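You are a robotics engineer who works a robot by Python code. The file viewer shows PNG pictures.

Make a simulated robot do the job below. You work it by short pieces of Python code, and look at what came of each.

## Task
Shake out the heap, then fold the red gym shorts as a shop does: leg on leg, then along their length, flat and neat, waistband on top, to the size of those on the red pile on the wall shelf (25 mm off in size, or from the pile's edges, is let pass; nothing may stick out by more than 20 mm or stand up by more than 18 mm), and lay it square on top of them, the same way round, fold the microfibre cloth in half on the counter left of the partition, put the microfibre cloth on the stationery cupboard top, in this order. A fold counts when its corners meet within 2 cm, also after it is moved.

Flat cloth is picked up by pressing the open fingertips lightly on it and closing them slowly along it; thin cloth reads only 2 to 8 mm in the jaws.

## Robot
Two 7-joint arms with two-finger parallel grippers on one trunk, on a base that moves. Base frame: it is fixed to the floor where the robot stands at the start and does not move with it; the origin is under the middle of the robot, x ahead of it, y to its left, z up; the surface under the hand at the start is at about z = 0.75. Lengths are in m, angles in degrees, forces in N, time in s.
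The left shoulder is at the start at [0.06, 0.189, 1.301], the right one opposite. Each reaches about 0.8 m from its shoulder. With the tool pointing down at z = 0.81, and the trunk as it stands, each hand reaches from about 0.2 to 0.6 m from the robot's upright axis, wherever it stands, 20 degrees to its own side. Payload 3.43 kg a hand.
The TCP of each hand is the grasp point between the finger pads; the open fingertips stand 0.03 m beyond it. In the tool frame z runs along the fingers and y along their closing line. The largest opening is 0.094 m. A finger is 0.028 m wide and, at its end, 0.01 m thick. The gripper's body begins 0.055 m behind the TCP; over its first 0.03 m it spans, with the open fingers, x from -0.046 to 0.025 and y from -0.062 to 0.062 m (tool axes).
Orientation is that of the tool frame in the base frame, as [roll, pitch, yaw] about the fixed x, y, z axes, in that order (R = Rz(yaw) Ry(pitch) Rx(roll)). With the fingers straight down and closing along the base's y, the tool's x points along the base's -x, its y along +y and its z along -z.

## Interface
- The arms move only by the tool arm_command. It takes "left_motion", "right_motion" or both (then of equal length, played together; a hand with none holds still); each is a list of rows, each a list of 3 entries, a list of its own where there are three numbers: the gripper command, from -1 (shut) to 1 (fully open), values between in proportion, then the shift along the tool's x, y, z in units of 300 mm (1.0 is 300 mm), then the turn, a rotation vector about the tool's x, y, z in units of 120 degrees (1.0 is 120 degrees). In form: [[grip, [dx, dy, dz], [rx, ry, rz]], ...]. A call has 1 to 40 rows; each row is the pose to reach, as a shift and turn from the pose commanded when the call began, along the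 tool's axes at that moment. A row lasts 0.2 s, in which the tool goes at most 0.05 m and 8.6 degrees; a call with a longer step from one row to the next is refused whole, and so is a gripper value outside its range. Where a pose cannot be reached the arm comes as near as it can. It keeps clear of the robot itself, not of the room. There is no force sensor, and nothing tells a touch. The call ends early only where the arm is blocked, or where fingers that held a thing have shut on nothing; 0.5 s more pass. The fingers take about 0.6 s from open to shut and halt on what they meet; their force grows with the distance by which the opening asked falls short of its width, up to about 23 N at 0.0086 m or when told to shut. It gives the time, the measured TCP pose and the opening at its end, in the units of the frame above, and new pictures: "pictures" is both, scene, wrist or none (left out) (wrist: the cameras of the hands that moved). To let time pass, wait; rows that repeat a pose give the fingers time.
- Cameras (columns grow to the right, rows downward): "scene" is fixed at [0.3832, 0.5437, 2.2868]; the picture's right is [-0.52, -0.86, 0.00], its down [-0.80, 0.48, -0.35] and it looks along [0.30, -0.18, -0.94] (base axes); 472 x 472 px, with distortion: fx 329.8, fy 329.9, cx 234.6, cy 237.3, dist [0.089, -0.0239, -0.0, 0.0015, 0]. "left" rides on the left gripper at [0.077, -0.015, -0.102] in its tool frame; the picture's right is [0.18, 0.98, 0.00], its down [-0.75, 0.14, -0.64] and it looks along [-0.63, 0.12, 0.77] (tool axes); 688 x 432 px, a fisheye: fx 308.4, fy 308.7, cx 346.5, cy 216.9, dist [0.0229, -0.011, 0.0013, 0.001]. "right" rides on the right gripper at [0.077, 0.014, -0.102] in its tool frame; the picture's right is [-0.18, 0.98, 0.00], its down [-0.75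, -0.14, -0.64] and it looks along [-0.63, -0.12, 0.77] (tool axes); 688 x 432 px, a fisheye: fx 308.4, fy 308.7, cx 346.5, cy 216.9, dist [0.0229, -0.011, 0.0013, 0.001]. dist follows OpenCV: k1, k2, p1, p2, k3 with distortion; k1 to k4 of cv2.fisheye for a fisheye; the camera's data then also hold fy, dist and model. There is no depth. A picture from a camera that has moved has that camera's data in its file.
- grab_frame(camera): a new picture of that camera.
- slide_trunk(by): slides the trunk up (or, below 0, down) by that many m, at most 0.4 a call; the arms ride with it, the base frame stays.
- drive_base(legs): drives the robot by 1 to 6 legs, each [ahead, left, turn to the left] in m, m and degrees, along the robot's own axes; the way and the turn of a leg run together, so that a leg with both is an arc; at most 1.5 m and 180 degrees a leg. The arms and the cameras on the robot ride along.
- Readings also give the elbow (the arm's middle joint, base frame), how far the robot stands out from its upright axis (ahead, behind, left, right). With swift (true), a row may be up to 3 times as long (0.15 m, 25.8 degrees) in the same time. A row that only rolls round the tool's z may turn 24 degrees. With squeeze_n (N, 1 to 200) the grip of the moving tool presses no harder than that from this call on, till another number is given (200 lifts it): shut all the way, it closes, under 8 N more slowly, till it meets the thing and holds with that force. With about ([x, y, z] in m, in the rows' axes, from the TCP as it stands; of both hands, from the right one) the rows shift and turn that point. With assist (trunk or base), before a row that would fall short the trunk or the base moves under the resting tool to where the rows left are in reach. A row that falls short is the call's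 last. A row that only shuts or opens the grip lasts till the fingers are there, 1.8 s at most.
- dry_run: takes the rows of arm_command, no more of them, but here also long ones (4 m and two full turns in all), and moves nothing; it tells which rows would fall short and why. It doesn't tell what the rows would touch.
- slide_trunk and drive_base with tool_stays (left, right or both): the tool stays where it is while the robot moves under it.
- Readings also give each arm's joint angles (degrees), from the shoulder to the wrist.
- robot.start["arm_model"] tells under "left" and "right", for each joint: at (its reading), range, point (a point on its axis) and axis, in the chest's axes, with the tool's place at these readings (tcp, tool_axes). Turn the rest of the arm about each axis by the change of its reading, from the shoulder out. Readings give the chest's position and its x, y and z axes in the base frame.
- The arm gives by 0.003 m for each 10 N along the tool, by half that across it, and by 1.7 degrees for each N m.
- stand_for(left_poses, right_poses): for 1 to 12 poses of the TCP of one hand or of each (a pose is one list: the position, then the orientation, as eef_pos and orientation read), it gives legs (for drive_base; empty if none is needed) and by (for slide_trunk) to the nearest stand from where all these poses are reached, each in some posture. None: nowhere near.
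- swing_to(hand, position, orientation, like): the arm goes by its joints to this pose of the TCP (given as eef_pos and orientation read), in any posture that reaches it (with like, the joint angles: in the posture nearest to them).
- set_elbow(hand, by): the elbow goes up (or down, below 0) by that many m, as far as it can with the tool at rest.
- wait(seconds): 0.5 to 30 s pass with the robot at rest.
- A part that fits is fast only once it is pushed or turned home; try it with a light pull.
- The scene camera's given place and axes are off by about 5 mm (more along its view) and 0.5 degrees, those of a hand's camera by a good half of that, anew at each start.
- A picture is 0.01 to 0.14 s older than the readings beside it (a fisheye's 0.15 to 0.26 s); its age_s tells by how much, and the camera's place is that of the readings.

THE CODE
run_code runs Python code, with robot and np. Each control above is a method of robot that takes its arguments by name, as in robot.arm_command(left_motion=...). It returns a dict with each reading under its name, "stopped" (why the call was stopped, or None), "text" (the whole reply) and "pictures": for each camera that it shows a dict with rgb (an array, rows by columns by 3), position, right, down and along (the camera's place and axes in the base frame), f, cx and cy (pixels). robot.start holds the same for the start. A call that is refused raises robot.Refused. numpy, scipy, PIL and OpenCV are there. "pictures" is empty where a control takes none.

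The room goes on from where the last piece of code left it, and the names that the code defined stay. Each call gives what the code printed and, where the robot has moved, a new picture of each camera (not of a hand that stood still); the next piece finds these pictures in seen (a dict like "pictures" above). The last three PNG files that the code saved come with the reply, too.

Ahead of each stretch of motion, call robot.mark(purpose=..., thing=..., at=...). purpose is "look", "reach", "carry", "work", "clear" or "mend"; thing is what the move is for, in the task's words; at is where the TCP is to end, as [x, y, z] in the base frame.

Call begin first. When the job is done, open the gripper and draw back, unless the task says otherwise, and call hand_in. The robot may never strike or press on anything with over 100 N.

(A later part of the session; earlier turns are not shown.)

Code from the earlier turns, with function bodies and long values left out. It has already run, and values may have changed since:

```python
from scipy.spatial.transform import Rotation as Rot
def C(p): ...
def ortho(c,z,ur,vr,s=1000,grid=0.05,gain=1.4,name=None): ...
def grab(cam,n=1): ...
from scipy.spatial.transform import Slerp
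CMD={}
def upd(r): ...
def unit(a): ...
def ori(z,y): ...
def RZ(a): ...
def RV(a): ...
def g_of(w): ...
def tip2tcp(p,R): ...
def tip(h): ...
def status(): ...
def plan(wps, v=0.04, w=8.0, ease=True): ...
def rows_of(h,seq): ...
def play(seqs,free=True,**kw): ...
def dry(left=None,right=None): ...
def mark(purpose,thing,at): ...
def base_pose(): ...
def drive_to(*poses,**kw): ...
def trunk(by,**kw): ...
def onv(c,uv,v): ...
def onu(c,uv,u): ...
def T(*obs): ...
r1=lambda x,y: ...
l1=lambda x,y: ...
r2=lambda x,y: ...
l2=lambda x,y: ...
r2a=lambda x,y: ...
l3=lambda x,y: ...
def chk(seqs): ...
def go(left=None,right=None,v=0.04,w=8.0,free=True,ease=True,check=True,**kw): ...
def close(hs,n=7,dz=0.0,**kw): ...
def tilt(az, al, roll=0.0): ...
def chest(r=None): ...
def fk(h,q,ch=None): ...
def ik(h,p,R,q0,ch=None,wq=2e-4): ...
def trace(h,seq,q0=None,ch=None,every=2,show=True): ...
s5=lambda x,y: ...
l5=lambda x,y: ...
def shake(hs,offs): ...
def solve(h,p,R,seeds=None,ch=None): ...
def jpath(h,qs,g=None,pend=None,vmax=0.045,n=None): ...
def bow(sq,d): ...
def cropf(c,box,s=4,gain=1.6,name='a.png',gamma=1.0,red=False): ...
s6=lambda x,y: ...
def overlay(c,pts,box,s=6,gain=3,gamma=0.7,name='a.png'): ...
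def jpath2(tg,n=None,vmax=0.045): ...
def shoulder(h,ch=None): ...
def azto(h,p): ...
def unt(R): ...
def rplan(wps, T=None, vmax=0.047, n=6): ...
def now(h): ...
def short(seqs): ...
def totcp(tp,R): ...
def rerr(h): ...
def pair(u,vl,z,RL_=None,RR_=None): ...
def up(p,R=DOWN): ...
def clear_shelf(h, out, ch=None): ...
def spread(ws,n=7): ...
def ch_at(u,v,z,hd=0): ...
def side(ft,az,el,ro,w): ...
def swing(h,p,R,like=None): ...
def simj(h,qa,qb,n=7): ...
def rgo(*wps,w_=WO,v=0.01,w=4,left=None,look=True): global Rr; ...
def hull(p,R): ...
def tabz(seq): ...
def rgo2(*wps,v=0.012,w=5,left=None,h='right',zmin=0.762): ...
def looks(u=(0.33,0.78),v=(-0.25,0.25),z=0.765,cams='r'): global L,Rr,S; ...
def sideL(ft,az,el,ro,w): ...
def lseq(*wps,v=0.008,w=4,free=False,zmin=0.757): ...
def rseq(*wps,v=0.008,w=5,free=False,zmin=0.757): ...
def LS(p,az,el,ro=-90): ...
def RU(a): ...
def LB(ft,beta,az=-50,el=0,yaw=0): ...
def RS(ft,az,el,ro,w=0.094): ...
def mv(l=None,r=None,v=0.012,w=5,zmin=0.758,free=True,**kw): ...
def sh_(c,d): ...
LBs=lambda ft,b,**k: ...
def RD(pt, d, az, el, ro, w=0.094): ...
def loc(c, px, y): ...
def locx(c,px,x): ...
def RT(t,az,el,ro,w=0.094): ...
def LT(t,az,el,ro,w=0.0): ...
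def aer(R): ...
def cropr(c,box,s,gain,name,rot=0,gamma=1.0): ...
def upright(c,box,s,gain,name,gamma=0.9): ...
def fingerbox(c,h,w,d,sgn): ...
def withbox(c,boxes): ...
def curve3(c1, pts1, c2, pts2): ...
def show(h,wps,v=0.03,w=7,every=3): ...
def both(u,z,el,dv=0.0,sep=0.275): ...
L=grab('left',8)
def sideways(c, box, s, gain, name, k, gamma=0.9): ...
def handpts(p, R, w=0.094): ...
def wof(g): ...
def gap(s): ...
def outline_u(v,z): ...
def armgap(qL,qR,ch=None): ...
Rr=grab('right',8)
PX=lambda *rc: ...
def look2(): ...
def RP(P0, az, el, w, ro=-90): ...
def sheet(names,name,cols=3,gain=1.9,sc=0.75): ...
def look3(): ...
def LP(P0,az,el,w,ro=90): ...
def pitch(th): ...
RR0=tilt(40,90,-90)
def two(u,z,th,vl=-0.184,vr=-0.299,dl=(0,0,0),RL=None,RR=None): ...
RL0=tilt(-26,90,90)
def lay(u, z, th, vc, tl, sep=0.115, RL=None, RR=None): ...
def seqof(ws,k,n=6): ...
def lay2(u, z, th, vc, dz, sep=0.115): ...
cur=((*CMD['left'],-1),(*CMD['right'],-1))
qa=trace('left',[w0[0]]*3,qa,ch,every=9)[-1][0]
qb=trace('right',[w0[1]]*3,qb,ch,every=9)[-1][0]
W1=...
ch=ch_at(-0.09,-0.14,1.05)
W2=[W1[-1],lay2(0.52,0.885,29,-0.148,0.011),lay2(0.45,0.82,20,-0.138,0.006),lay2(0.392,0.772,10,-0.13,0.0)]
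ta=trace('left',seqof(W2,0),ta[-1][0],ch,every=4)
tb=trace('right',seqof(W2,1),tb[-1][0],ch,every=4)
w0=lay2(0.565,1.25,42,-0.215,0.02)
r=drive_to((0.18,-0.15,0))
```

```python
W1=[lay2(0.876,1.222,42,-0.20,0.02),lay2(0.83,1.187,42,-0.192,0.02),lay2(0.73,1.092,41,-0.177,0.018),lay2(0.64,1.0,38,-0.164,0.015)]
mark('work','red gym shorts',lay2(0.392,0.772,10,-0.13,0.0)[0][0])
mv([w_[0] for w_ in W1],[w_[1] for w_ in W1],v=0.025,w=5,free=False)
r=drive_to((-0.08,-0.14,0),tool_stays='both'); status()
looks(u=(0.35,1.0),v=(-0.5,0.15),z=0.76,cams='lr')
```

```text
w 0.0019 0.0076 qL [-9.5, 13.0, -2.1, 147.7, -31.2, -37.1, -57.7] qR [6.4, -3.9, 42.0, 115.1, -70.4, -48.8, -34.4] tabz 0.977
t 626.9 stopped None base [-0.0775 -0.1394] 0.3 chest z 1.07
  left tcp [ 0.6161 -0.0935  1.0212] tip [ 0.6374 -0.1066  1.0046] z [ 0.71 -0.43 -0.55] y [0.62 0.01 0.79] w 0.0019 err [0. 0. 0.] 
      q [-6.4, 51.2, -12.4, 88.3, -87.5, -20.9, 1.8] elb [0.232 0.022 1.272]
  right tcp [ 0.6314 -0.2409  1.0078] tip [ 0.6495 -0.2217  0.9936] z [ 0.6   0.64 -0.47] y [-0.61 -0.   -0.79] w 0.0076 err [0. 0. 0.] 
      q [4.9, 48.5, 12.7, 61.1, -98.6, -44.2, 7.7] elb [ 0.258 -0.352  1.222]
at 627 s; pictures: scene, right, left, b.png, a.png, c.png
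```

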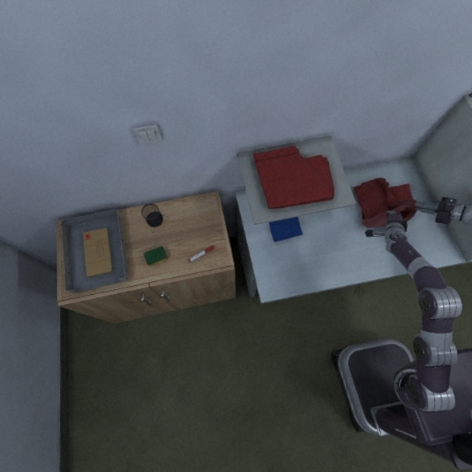

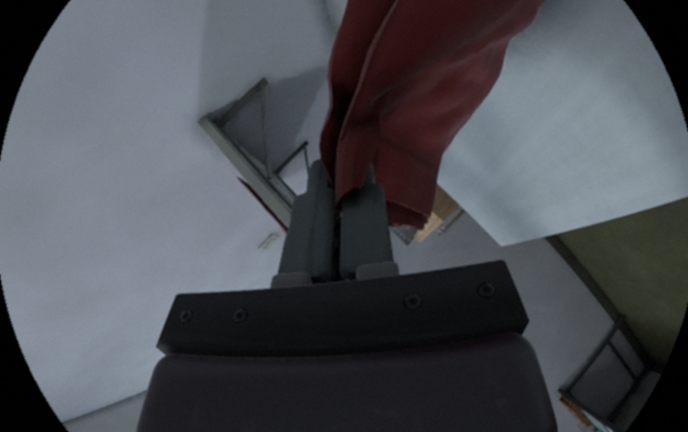

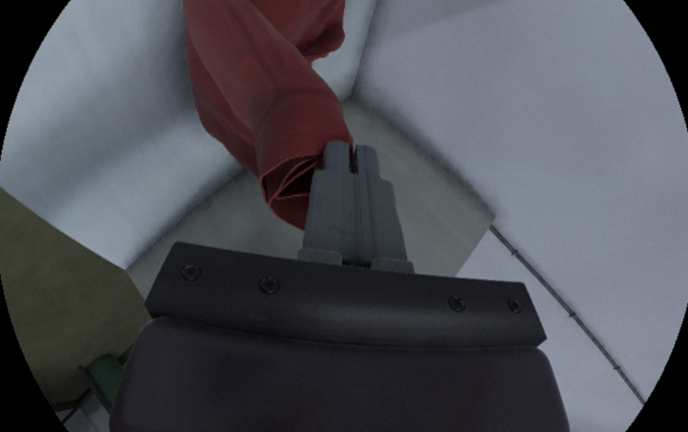

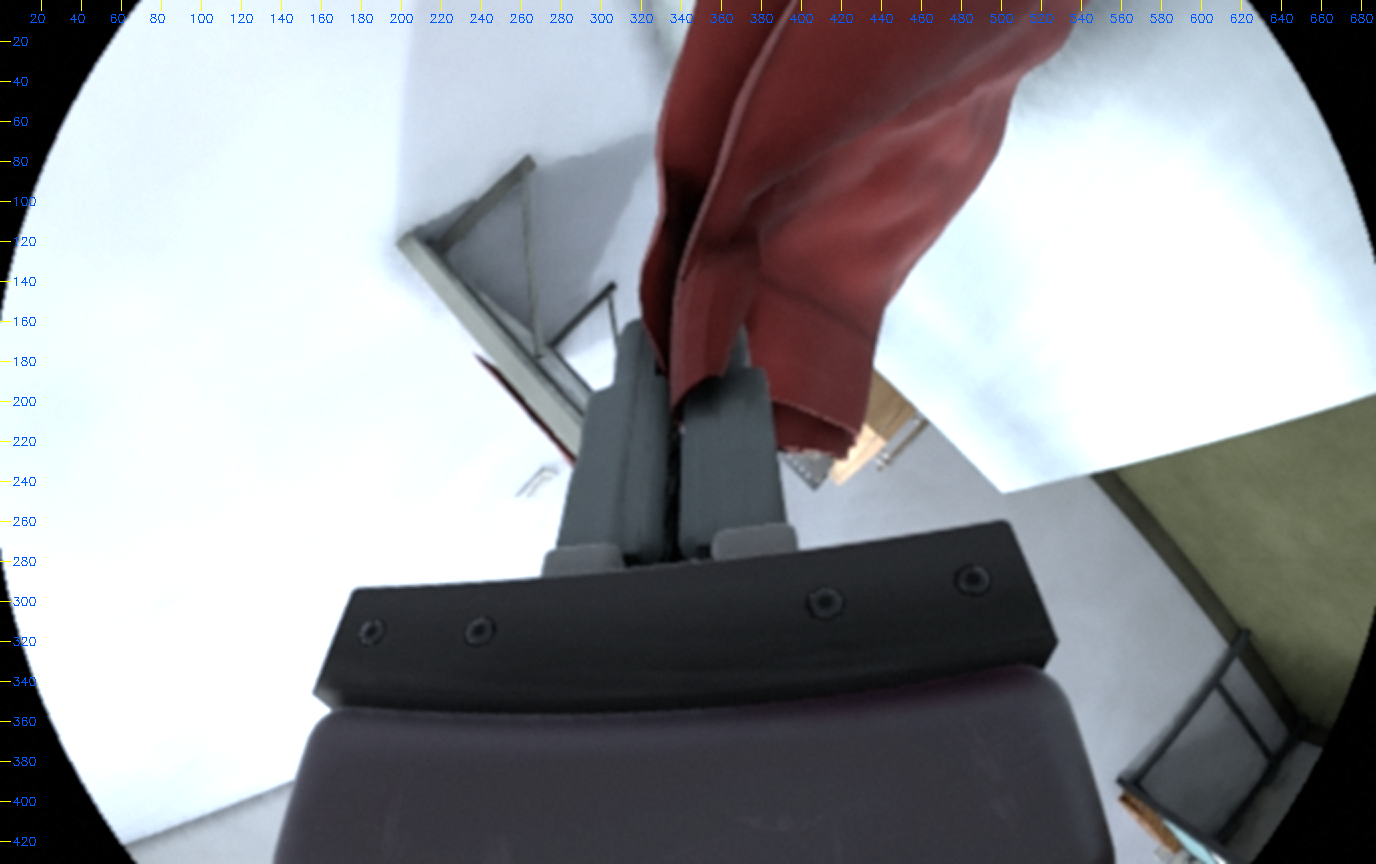

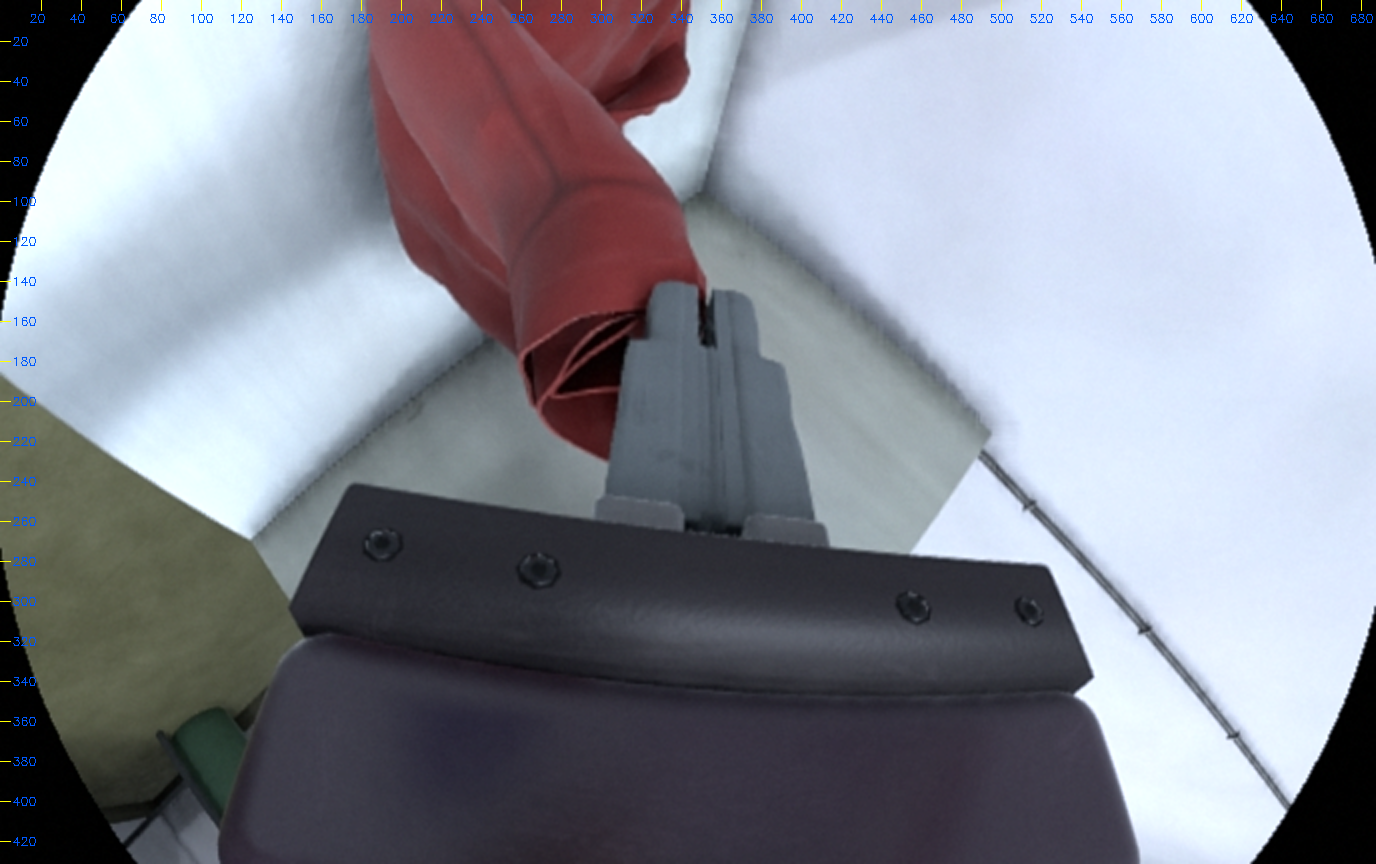

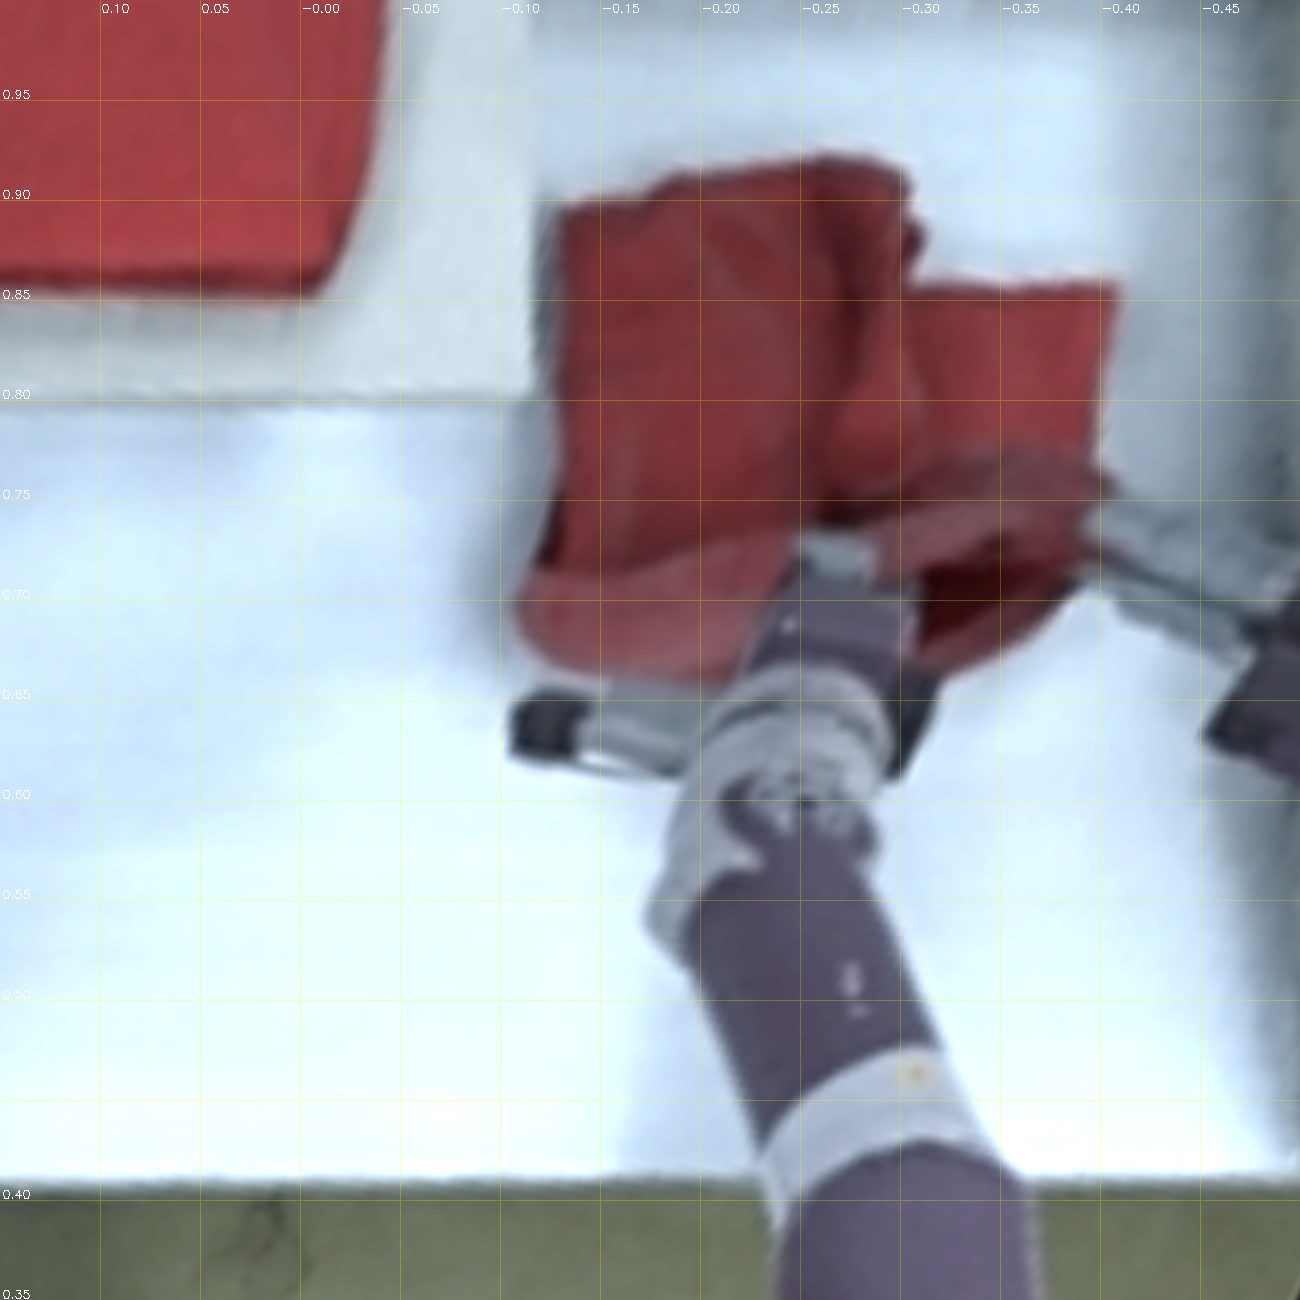

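```python
W2=[lay2(0.54,0.895,30,-0.151,0.011),lay2(0.455,0.82,20,-0.139,0.006),lay2(0.392,0.773,10,-0.13,0.0)]
lw=[w_[0] for w_ in W2]; rw=[w_[1] for w_ in W2]
# the left finger that is under the outer layer stays a little higher, over the other layers
lw[-1]=(lw[-1][0]+[0,0,0.006],lw[-1][1],-1.0)
s=plan({'left':lw,'right':rw},v=0.025,w=5); print(short(s),tabz(s['left']),tabz(s['right']))
mv(lw,rw,v=0.025,w=5,free=False)
looks(u=(0.28,0.95),v=(-0.5,0.15),z=0.76,cams='lr')
sideways(Rr,(250,20,480,290),s=4,gain=2.6,name='b.png',k=1,gamma=0.75)
sideways(L,(220,0,450,280),s=4,gain=2.4,name='a.png',k=-1,gamma=0.75)
```

```text
[] 0.825 0.778
w 0.0019 0.0076 qL [-5.2, 68.6, 29.7, 110.6, -22.0, -107.9, -95.9] qR [2.4, 46.9, 69.2, 74.3, -42.0, -90.2, -90.7] tabz 0.778
at 631 s; pictures: scene, right, left, c.png, b.png, a.png
```

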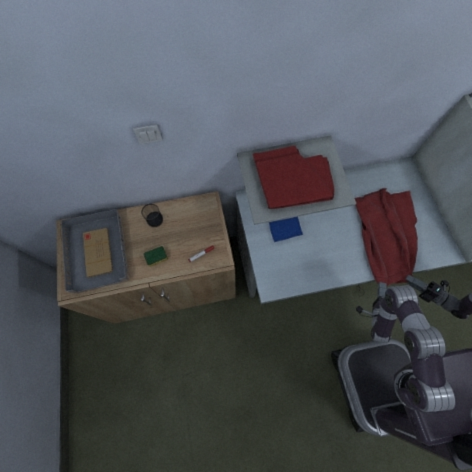

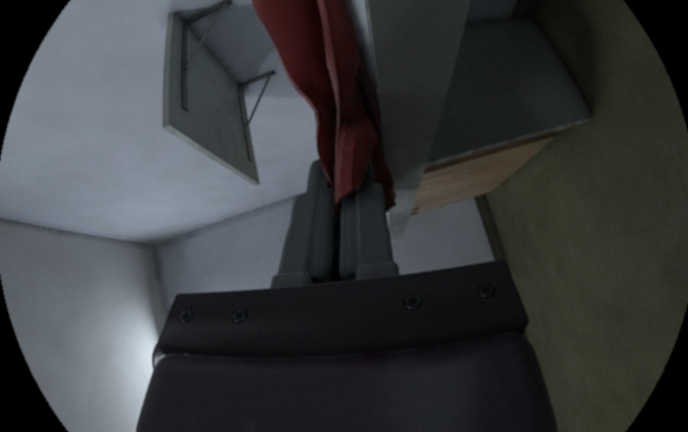

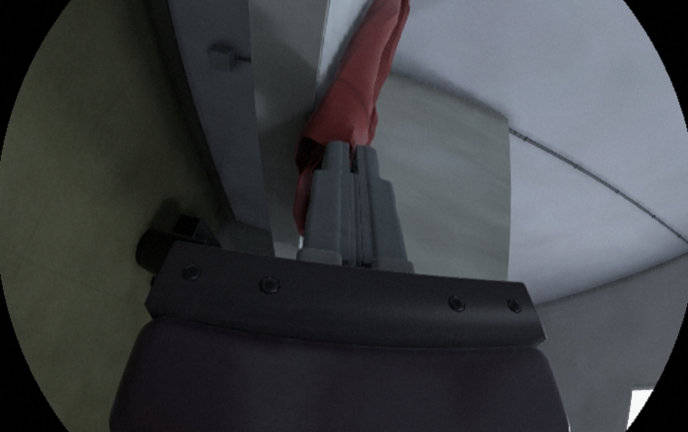

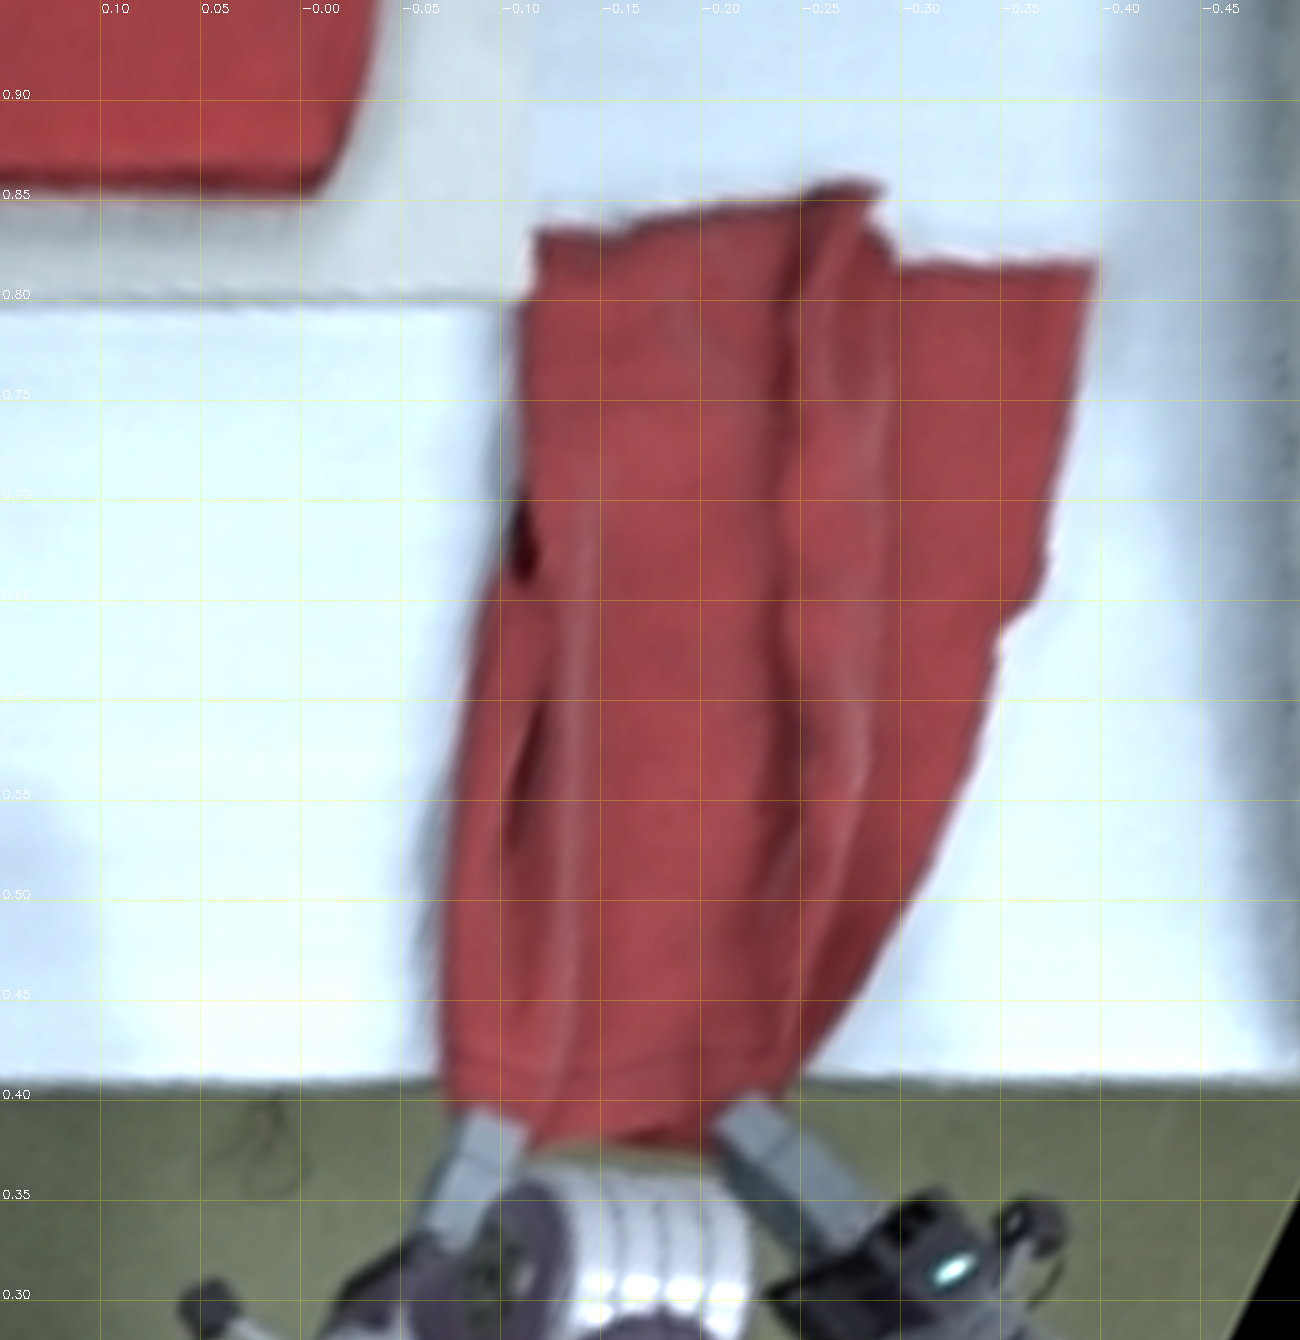

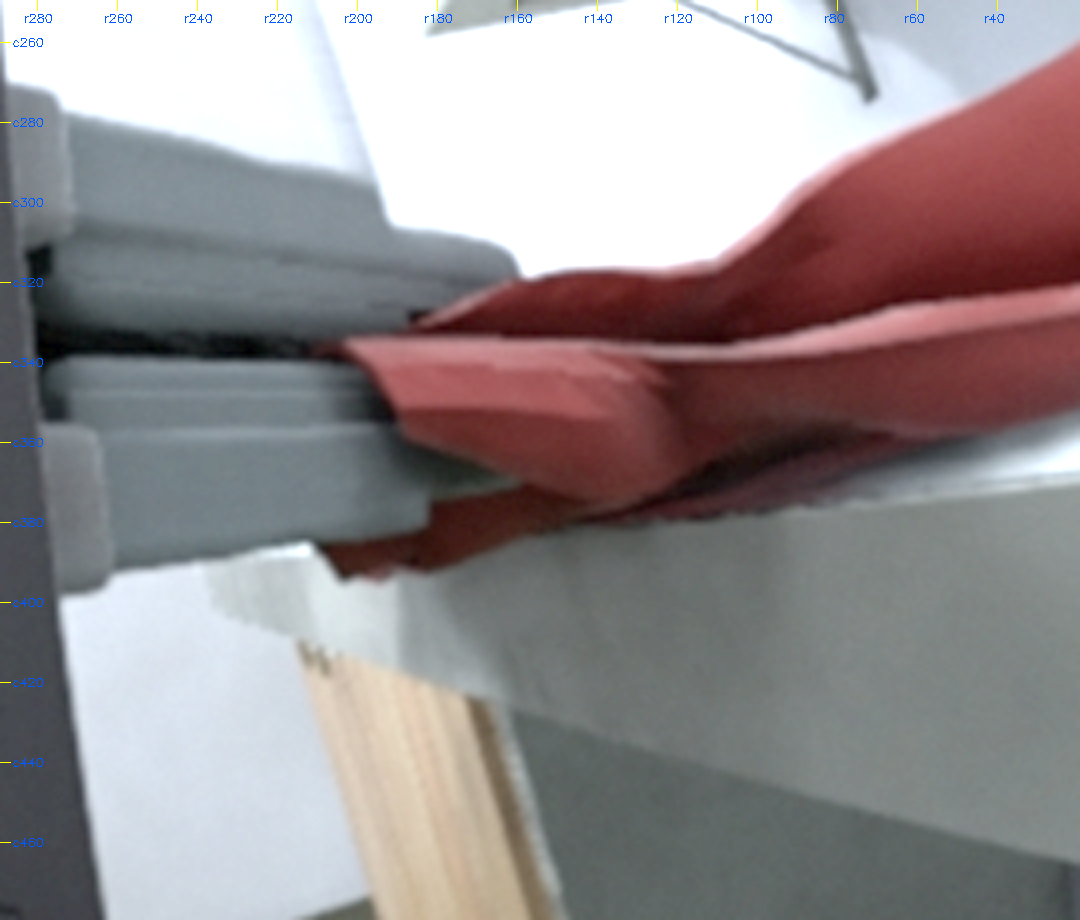

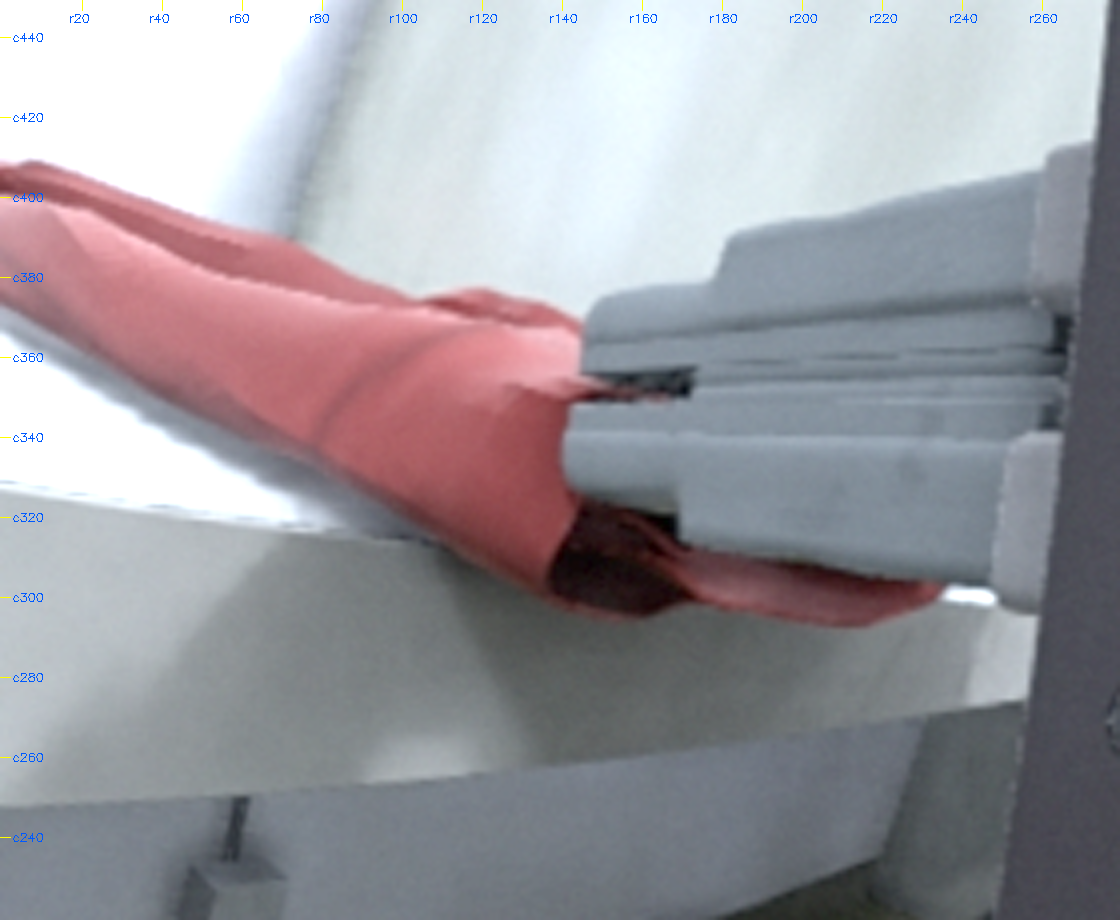

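```python
status(); print(aer(CMD['left'][1]),aer(CMD['right'][1]))
lw=[LT((0.392,-0.0725,0.782),-26,10,90,0.022),LT((0.36,-0.06,0.785),-24,16,90,0.03),LT((0.36,-0.02,0.87),-14,32,65,0.05),LT((0.40,0.0,0.95),-6,55,20,0.06)]
rw=[RT((0.392,-0.1875,0.767),40,8,-90,0.04),RT((0.36,-0.215,0.762),38,8,-90,0.06),RT((0.35,-0.28,0.86),8,22,-65,0.06),RT((0.44,-0.29,0.95),3,60,-8,0.06)]
vv=[0.004,0.012,0.03,0.03]
s=plan({'left':lw,'right':rw},v=vv,w=7); print(len(s['left']),short(s),gap(s).min())
trace('left',s['left'],every=3); trace('right',s['right'],every=2);
```

```text
t 630.5 stopped None base [-0.0774 -0.1394] 0.3 chest z 1.0701
  left tcp [ 0.3649 -0.059   0.7838] tip [ 0.3915 -0.072   0.779 ] z [ 0.89 -0.44 -0.16] y [0.18 0.   0.98] w 0.0019 err [-0.0005  0.0004  0.0001] 
      q [-5.2, 68.6, 29.7, 110.6, -22.0, -107.9, -95.9] elb [0.282 0.021 1.071]
  right tcp [ 0.3692 -0.2069  0.7772] tip [ 0.3918 -0.1877  0.7733] z [ 0.76  0.64 -0.13] y [-0.17  0.   -0.99] w 0.0076 err [-0.0002 -0.0002  0.0002] 
      q [2.4, 46.9, 69.2, 74.3, -42.0, -90.2, -90.7] elb [ 0.228 -0.338  1.078]
(np.float64(-26.3), np.float64(9.0), np.float64(85.6)) (np.float64(40.4), np.float64(7.6), np.float64(-83.5))
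22 [] 0.088
0 [  -6.   69.   30.  110.  -22. -107.  -97.] err 0.000 0.0 elb [0.28 0.02 1.07] wr [0.18 0.03 0.82]
3 [  -6.   65.   31.  116.  -19. -107. -100.] err 0.000 0.0 elb [0.28 0.02 1.08] wr [0.17 0.03 0.84]
6 [  -7.   59.   31.  124.  -14. -104.  -92.] err 0.000 0.0 elb [0.28 0.01 1.12] wr [0.15 0.03 0.87]
9 [ -7.  44.  25. 139.  -9. -90. -76.] err 0.000 0.0 elb [0.25 0.02 1.21] wr [0.16 0.03 0.95]
12 [ -8.  29.  19. 145.  -4. -69. -60.] err 0.000 0.0 elb [0.2  0.02 1.29] wr [0.17 0.02 1.02]
15 [ -9.  19.  13. 145.   1. -45. -46.] err 0.000 0.0 elb [0.15 0.02 1.34] wr [0.2  0.02 1.07]
18 [ -8.  15.   5. 140.   4. -22. -34.] err 0.000 0.0 elb [0.11 0.03 1.36] wr [0.23 0.01 1.11]
21 [ -7.  16.   1. 134.   5.  -7. -25.] err 0.000 0.0 elb [0.11 0.03 1.36] wr [0.27 0.01 1.14]
0 [  3.  47.  69.  74. -42. -90. -92.] err 0.000 0.0 elb [ 0.23 -0.34  1.08] wr [ 0.21 -0.34  0.8 ]
2 [  3.  48.  70.  73. -42. -90. -97.] err 0.000 0.0 elb [ 0.23 -0.34  1.07] wr [ 0.21 -0.34  0.8 ]
4 [   8.   48.   73.   74.  -45.  -93. -101.] err 0.000 0.0 elb [ 0.22 -0.36  1.06] wr [ 0.18 -0.35  0.8 ]
6 [  7.  43.  75.  82. -37. -96. -95.] err 0.000 0.0 elb [ 0.22 -0.36  1.08] wr [ 0.16 -0.35  0.81]
8 [  3.  31.  74.  97. -23. -96. -84.] err 0.000 0.0 elb [ 0.21 -0.34  1.13] wr [ 0.14 -0.34  0.87]
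10 [ -4.  18.  69. 113.  -7. -90. -70.] err 0.000 0.0 elb [ 0.19 -0.31  1.2 ] wr [ 0.13 -0.32  0.93]
12 [-10.   9.  60. 124.   5. -76. -57.] err 0.000 0.0 elb [ 0.17 -0.3   1.25] wr [ 0.14 -0.3   0.98]
14 [-11.   3.  48. 129.  10. -56. -48.] err 0.000 0.0 elb [ 0.14 -0.3   1.3 ] wr [ 0.17 -0.29  1.03]
16 [-10.   1.  38. 128.  15. -34. -42.] err 0.000 0.0 elb [ 0.11 -0.3   1.33] wr [ 0.21 -0.29  1.08]
18 [ -8.   4.  28. 122.  25. -14. -42.] err 0.000 0.0 elb [ 0.11 -0.31  1.34] wr [ 0.26 -0.29  1.12]
20 [  -6.   27.  -10.  130.  135.   -3. -142.] err 0.000 0.2 elb [ 0.13 -0.31  1.35] wr [ 0.31 -0.29  1.15]
21 [  -6.   28.  -12.  128.  162.   -6. -168.] err 0.000 0.4 elb [ 0.14 -0.31  1.35] wr [ 0.32 -0.29  1.15]
at 631 s; pictures: scene
```

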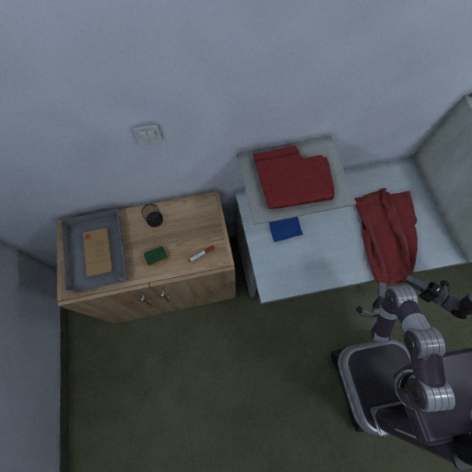

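```python
lw=[LT((0.392,-0.0725,0.782),-26,10,90,0.022),LT((0.36,-0.06,0.785),-24,16,90,0.03),LT((0.36,-0.0,0.86),-12,30,65,0.05),LT((0.37,0.048,0.93),0,45,20,0.06)]
rw=[RT((0.392,-0.1875,0.767),40,8,-90,0.04),RT((0.36,-0.215,0.762),38,8,-90,0.06),RT((0.36,-0.315,0.85),4,24,-60,0.06),RT((0.50,-0.328,0.91),0,55,0,0.06)]
s=plan({'left':lw,'right':rw},v=vv,w=7); print(len(s['left']),short(s),gap(s).min())
trace('right',s['right'],every=4)
mark('clear','red gym shorts',rw[-1][0])
mv(lw,rw,v=vv,w=7)
mark('reach','red gym shorts',CMD['right'][0]+[0.29,0.05,0])
r=drive_to((0.21,-0.09,0)); status()
looks(u=(0.3,0.95),v=(-0.5,0.15),z=0.76,cams='r')
```

```text
23 [] 0.088
0 [  3.  47.  69.  74. -42. -90. -92.] err 0.000 0.0 elb [ 0.23 -0.34  1.08] wr [ 0.21 -0.34  0.8 ]
4 [   8.   48.   73.   74.  -45.  -93. -101.] err 0.000 0.0 elb [ 0.22 -0.36  1.06] wr [ 0.18 -0.35  0.8 ]
8 [  8.  35.  74.  92. -28. -95. -85.] err 0.000 0.0 elb [ 0.21 -0.36  1.12] wr [ 0.15 -0.35  0.85]
12 [  0.  15.  64. 117.  -3. -82. -60.] err 0.000 0.0 elb [ 0.19 -0.33  1.22] wr [ 0.15 -0.33  0.95]
16 [ -3.   7.  47. 122.   6. -49. -37.] err 0.000 0.0 elb [ 0.16 -0.32  1.29] wr [ 0.21 -0.32  1.02]
20 [ -1.  15.  31. 106.  11. -11. -18.] err 0.000 0.0 elb [ 0.16 -0.33  1.31] wr [ 0.32 -0.32  1.09]
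22 [  0.  22.  23. 100.  15.  -0. -15.] err 0.000 0.0 elb [ 0.18 -0.33  1.3 ] wr [ 0.37 -0.33  1.1 ]
w 0.0597 0.06 qL [0.0, 1.5, 28.1, 134.9, -0.5, -29.6, -19.8] qR [0.0, 22.9, 20.8, 101.5, 19.4, -0.1, -19.1] tabz 0.961
t 638.1 stopped None base [ 0.2101 -0.0931] 0.2 chest z 1.0688
  left tcp [0.6361 0.0953 0.9512] tip [0.6573 0.0951 0.93  ] z [ 0.71 -0.01 -0.71] y [0.25 0.94 0.24] w 0.0597 err [0. 0. 0.] 
      q [0.0, 1.6, 28.1, 134.9, -0.4, -29.6, -19.9] elb [0.384 0.097 1.349]
  right tcp [ 0.768  -0.2815  0.9341] tip [ 0.7852 -0.2815  0.9095] z [ 0.57 -0.   -0.82] y [0.01 1.   0.  ] w 0.06 err [0. 0. 0.] 
      q [-0.1, 22.3, 22.1, 100.8, 19.3, -0.3, -19.0] elb [ 0.466 -0.282  1.305]
at 638 s; pictures: scene, right, left, b.png, c.png
```

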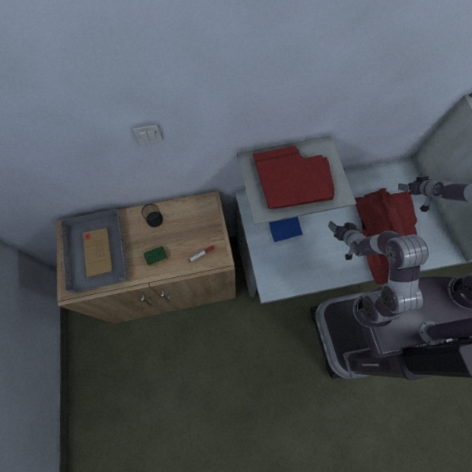

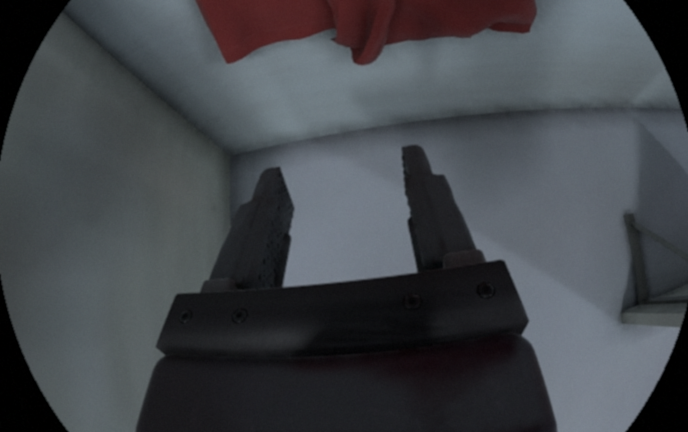

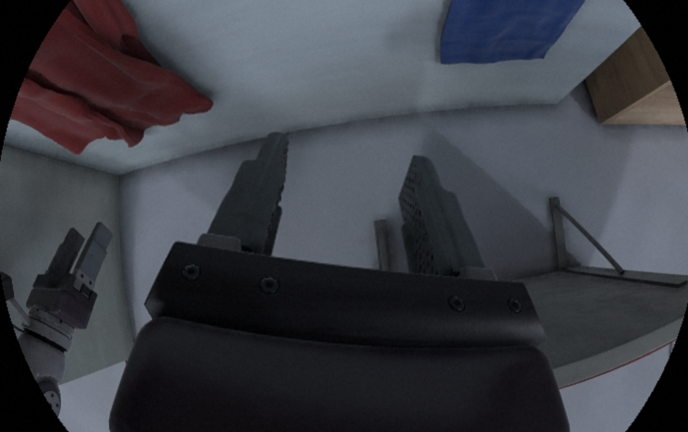

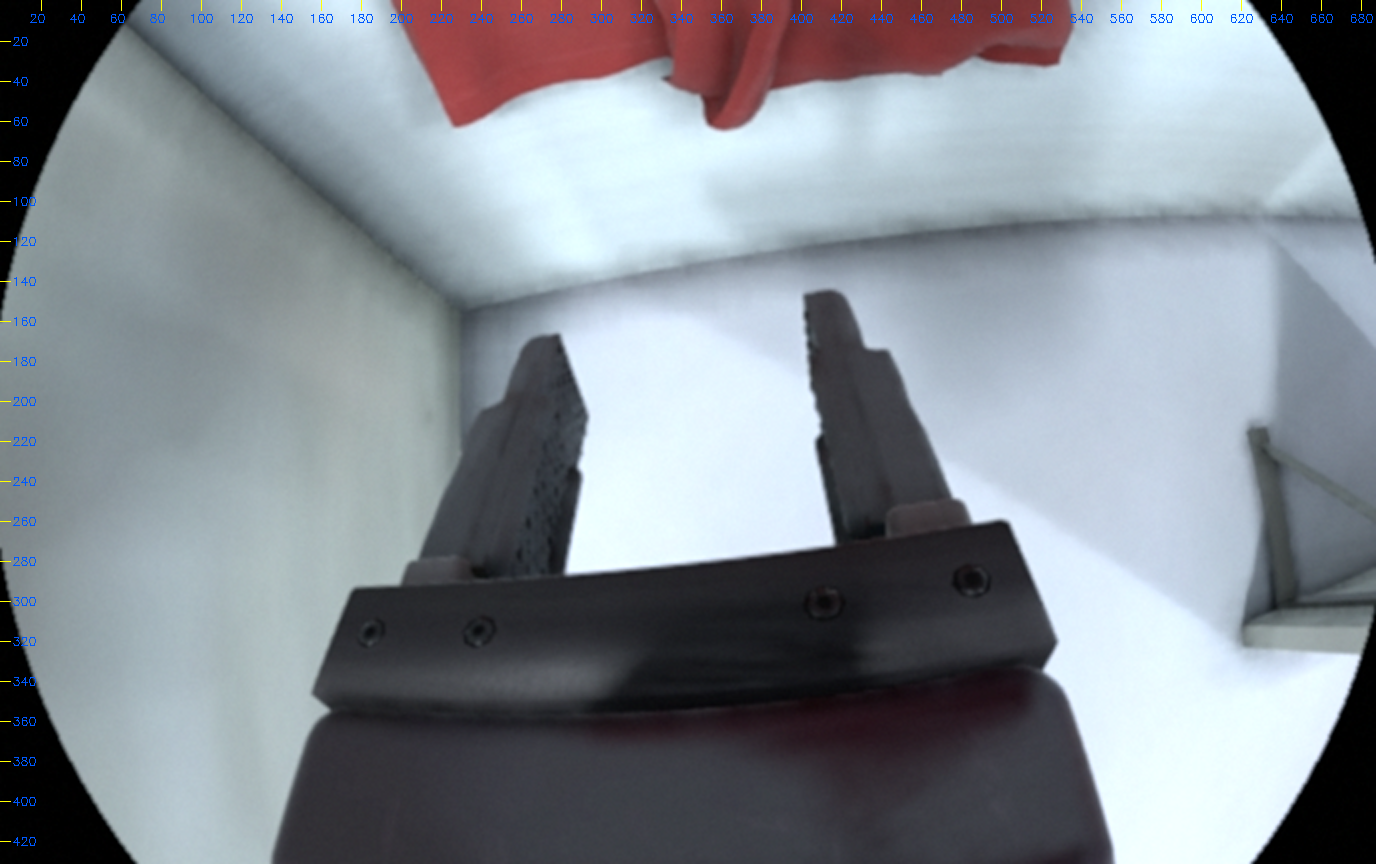

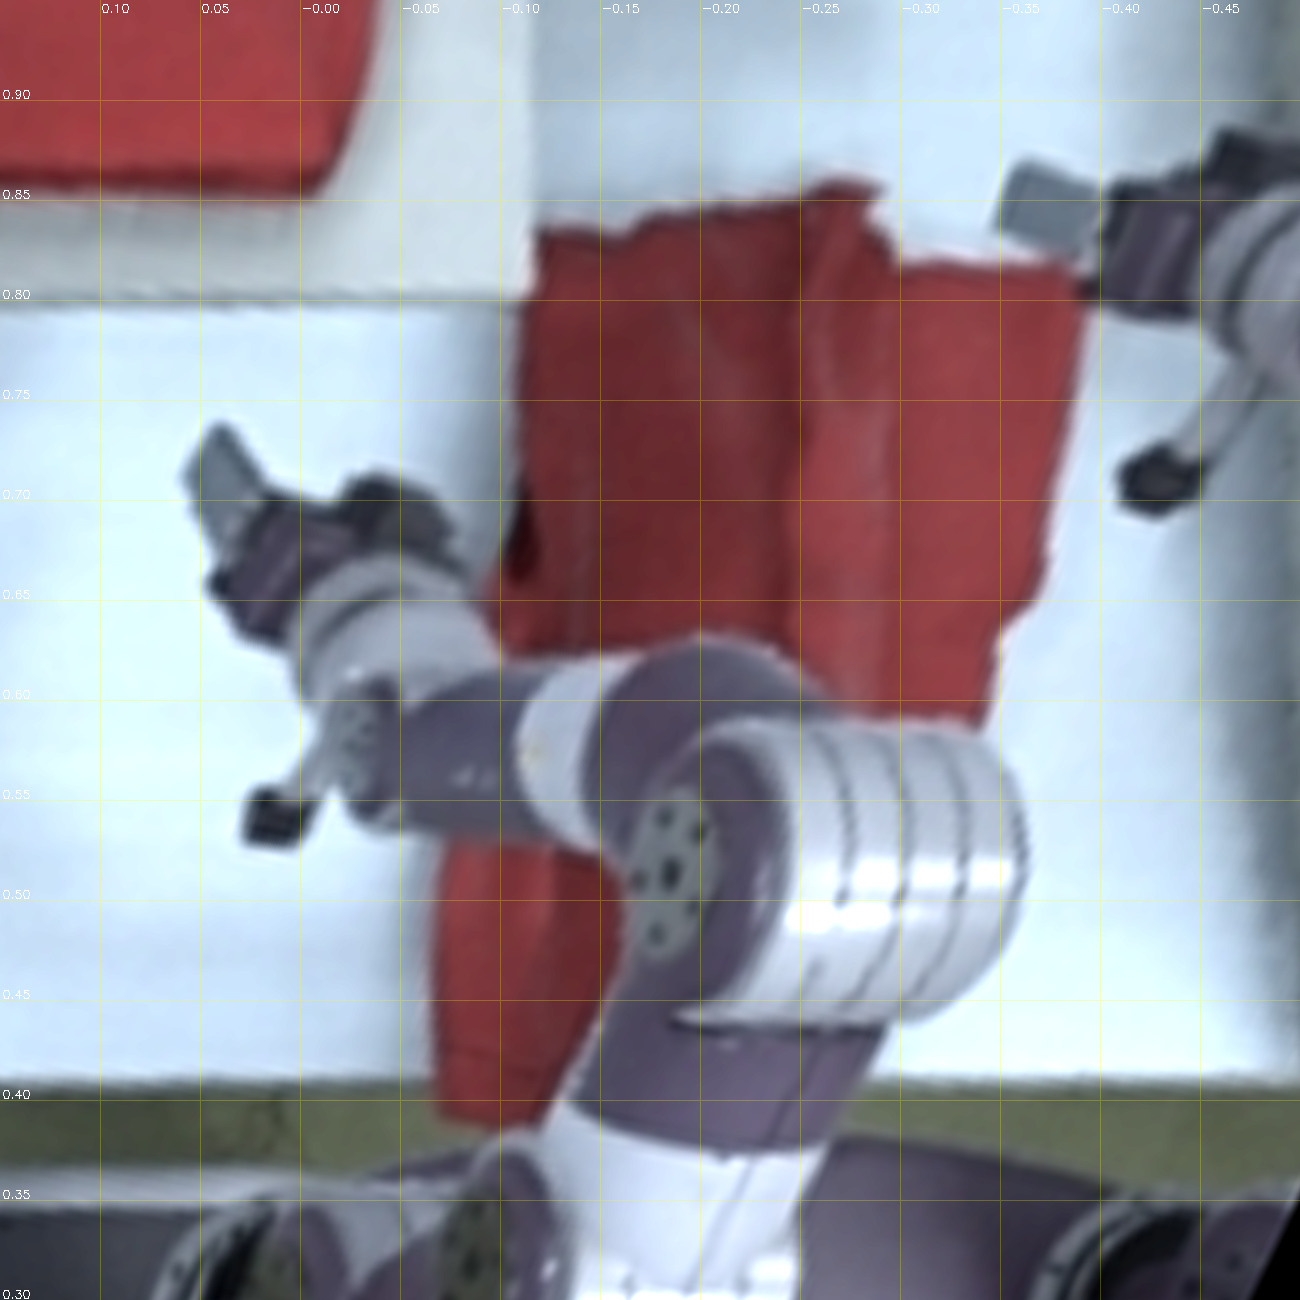

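```python
import inspect
status()
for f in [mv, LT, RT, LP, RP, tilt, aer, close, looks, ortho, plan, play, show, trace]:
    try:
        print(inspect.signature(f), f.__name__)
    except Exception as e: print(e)
S=grab('scene',4)
ortho(S,0.76,(0.3,1.0),(-0.5,0.2),s=1300,name='o.png')
```

```text
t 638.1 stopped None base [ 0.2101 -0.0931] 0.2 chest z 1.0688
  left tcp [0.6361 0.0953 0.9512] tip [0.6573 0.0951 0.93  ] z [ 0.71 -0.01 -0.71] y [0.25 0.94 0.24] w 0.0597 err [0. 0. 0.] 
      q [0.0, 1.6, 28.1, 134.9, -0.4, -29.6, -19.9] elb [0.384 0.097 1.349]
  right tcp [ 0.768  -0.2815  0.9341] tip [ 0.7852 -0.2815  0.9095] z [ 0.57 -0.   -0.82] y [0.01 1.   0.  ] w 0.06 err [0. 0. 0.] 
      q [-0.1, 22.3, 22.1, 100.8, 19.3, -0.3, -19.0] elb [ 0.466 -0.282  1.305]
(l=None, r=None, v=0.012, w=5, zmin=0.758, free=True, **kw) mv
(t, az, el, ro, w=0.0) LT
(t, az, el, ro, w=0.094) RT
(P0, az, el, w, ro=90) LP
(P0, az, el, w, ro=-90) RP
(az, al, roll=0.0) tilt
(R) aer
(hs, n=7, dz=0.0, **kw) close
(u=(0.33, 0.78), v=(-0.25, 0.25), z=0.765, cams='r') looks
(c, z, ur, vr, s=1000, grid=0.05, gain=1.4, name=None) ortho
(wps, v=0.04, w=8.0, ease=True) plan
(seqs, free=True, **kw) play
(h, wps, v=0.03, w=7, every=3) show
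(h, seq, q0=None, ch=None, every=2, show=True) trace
at 638 s; pictures: o.png
```

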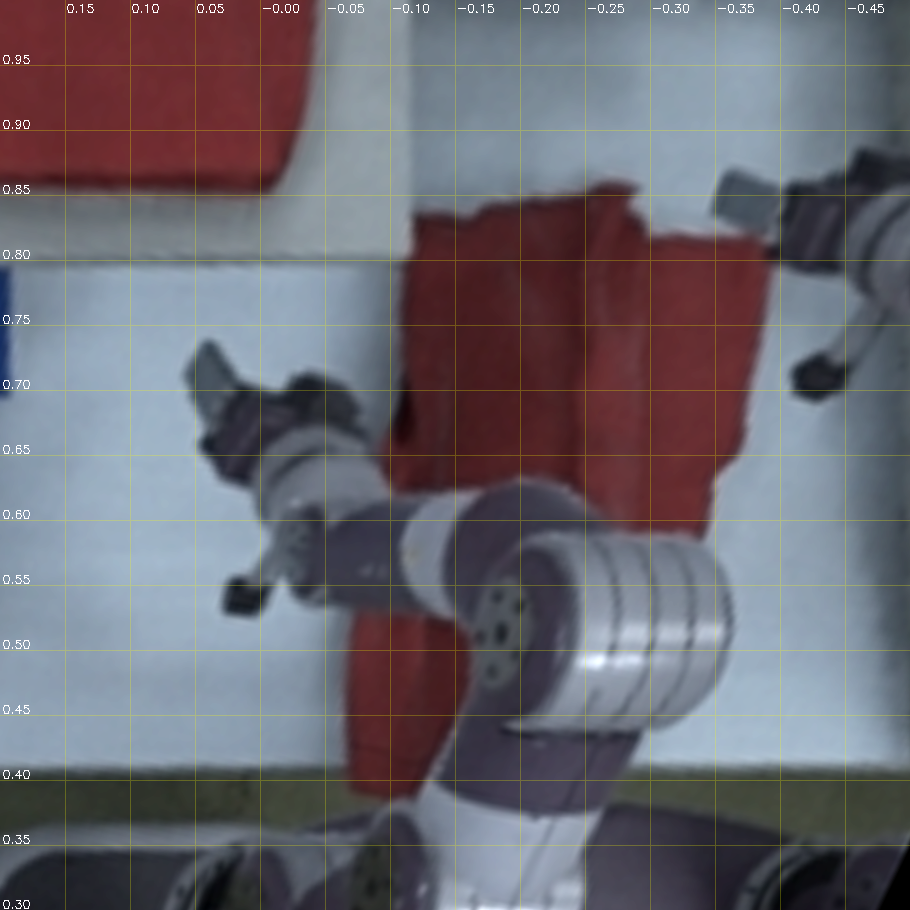

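```python
Rr=grab('right',4); L=grab('left',4)
from PIL import Image
cropf(Rr,(0,0,688,432),s=1.6,name='r.png')
cropf(L,(0,0,688,432),s=1.6,name='l.png')
cropf(S,(230,120,400,290),s=6,name='s.png')
```

```text
at 638 s; pictures: r.png, l.png, s.png
```

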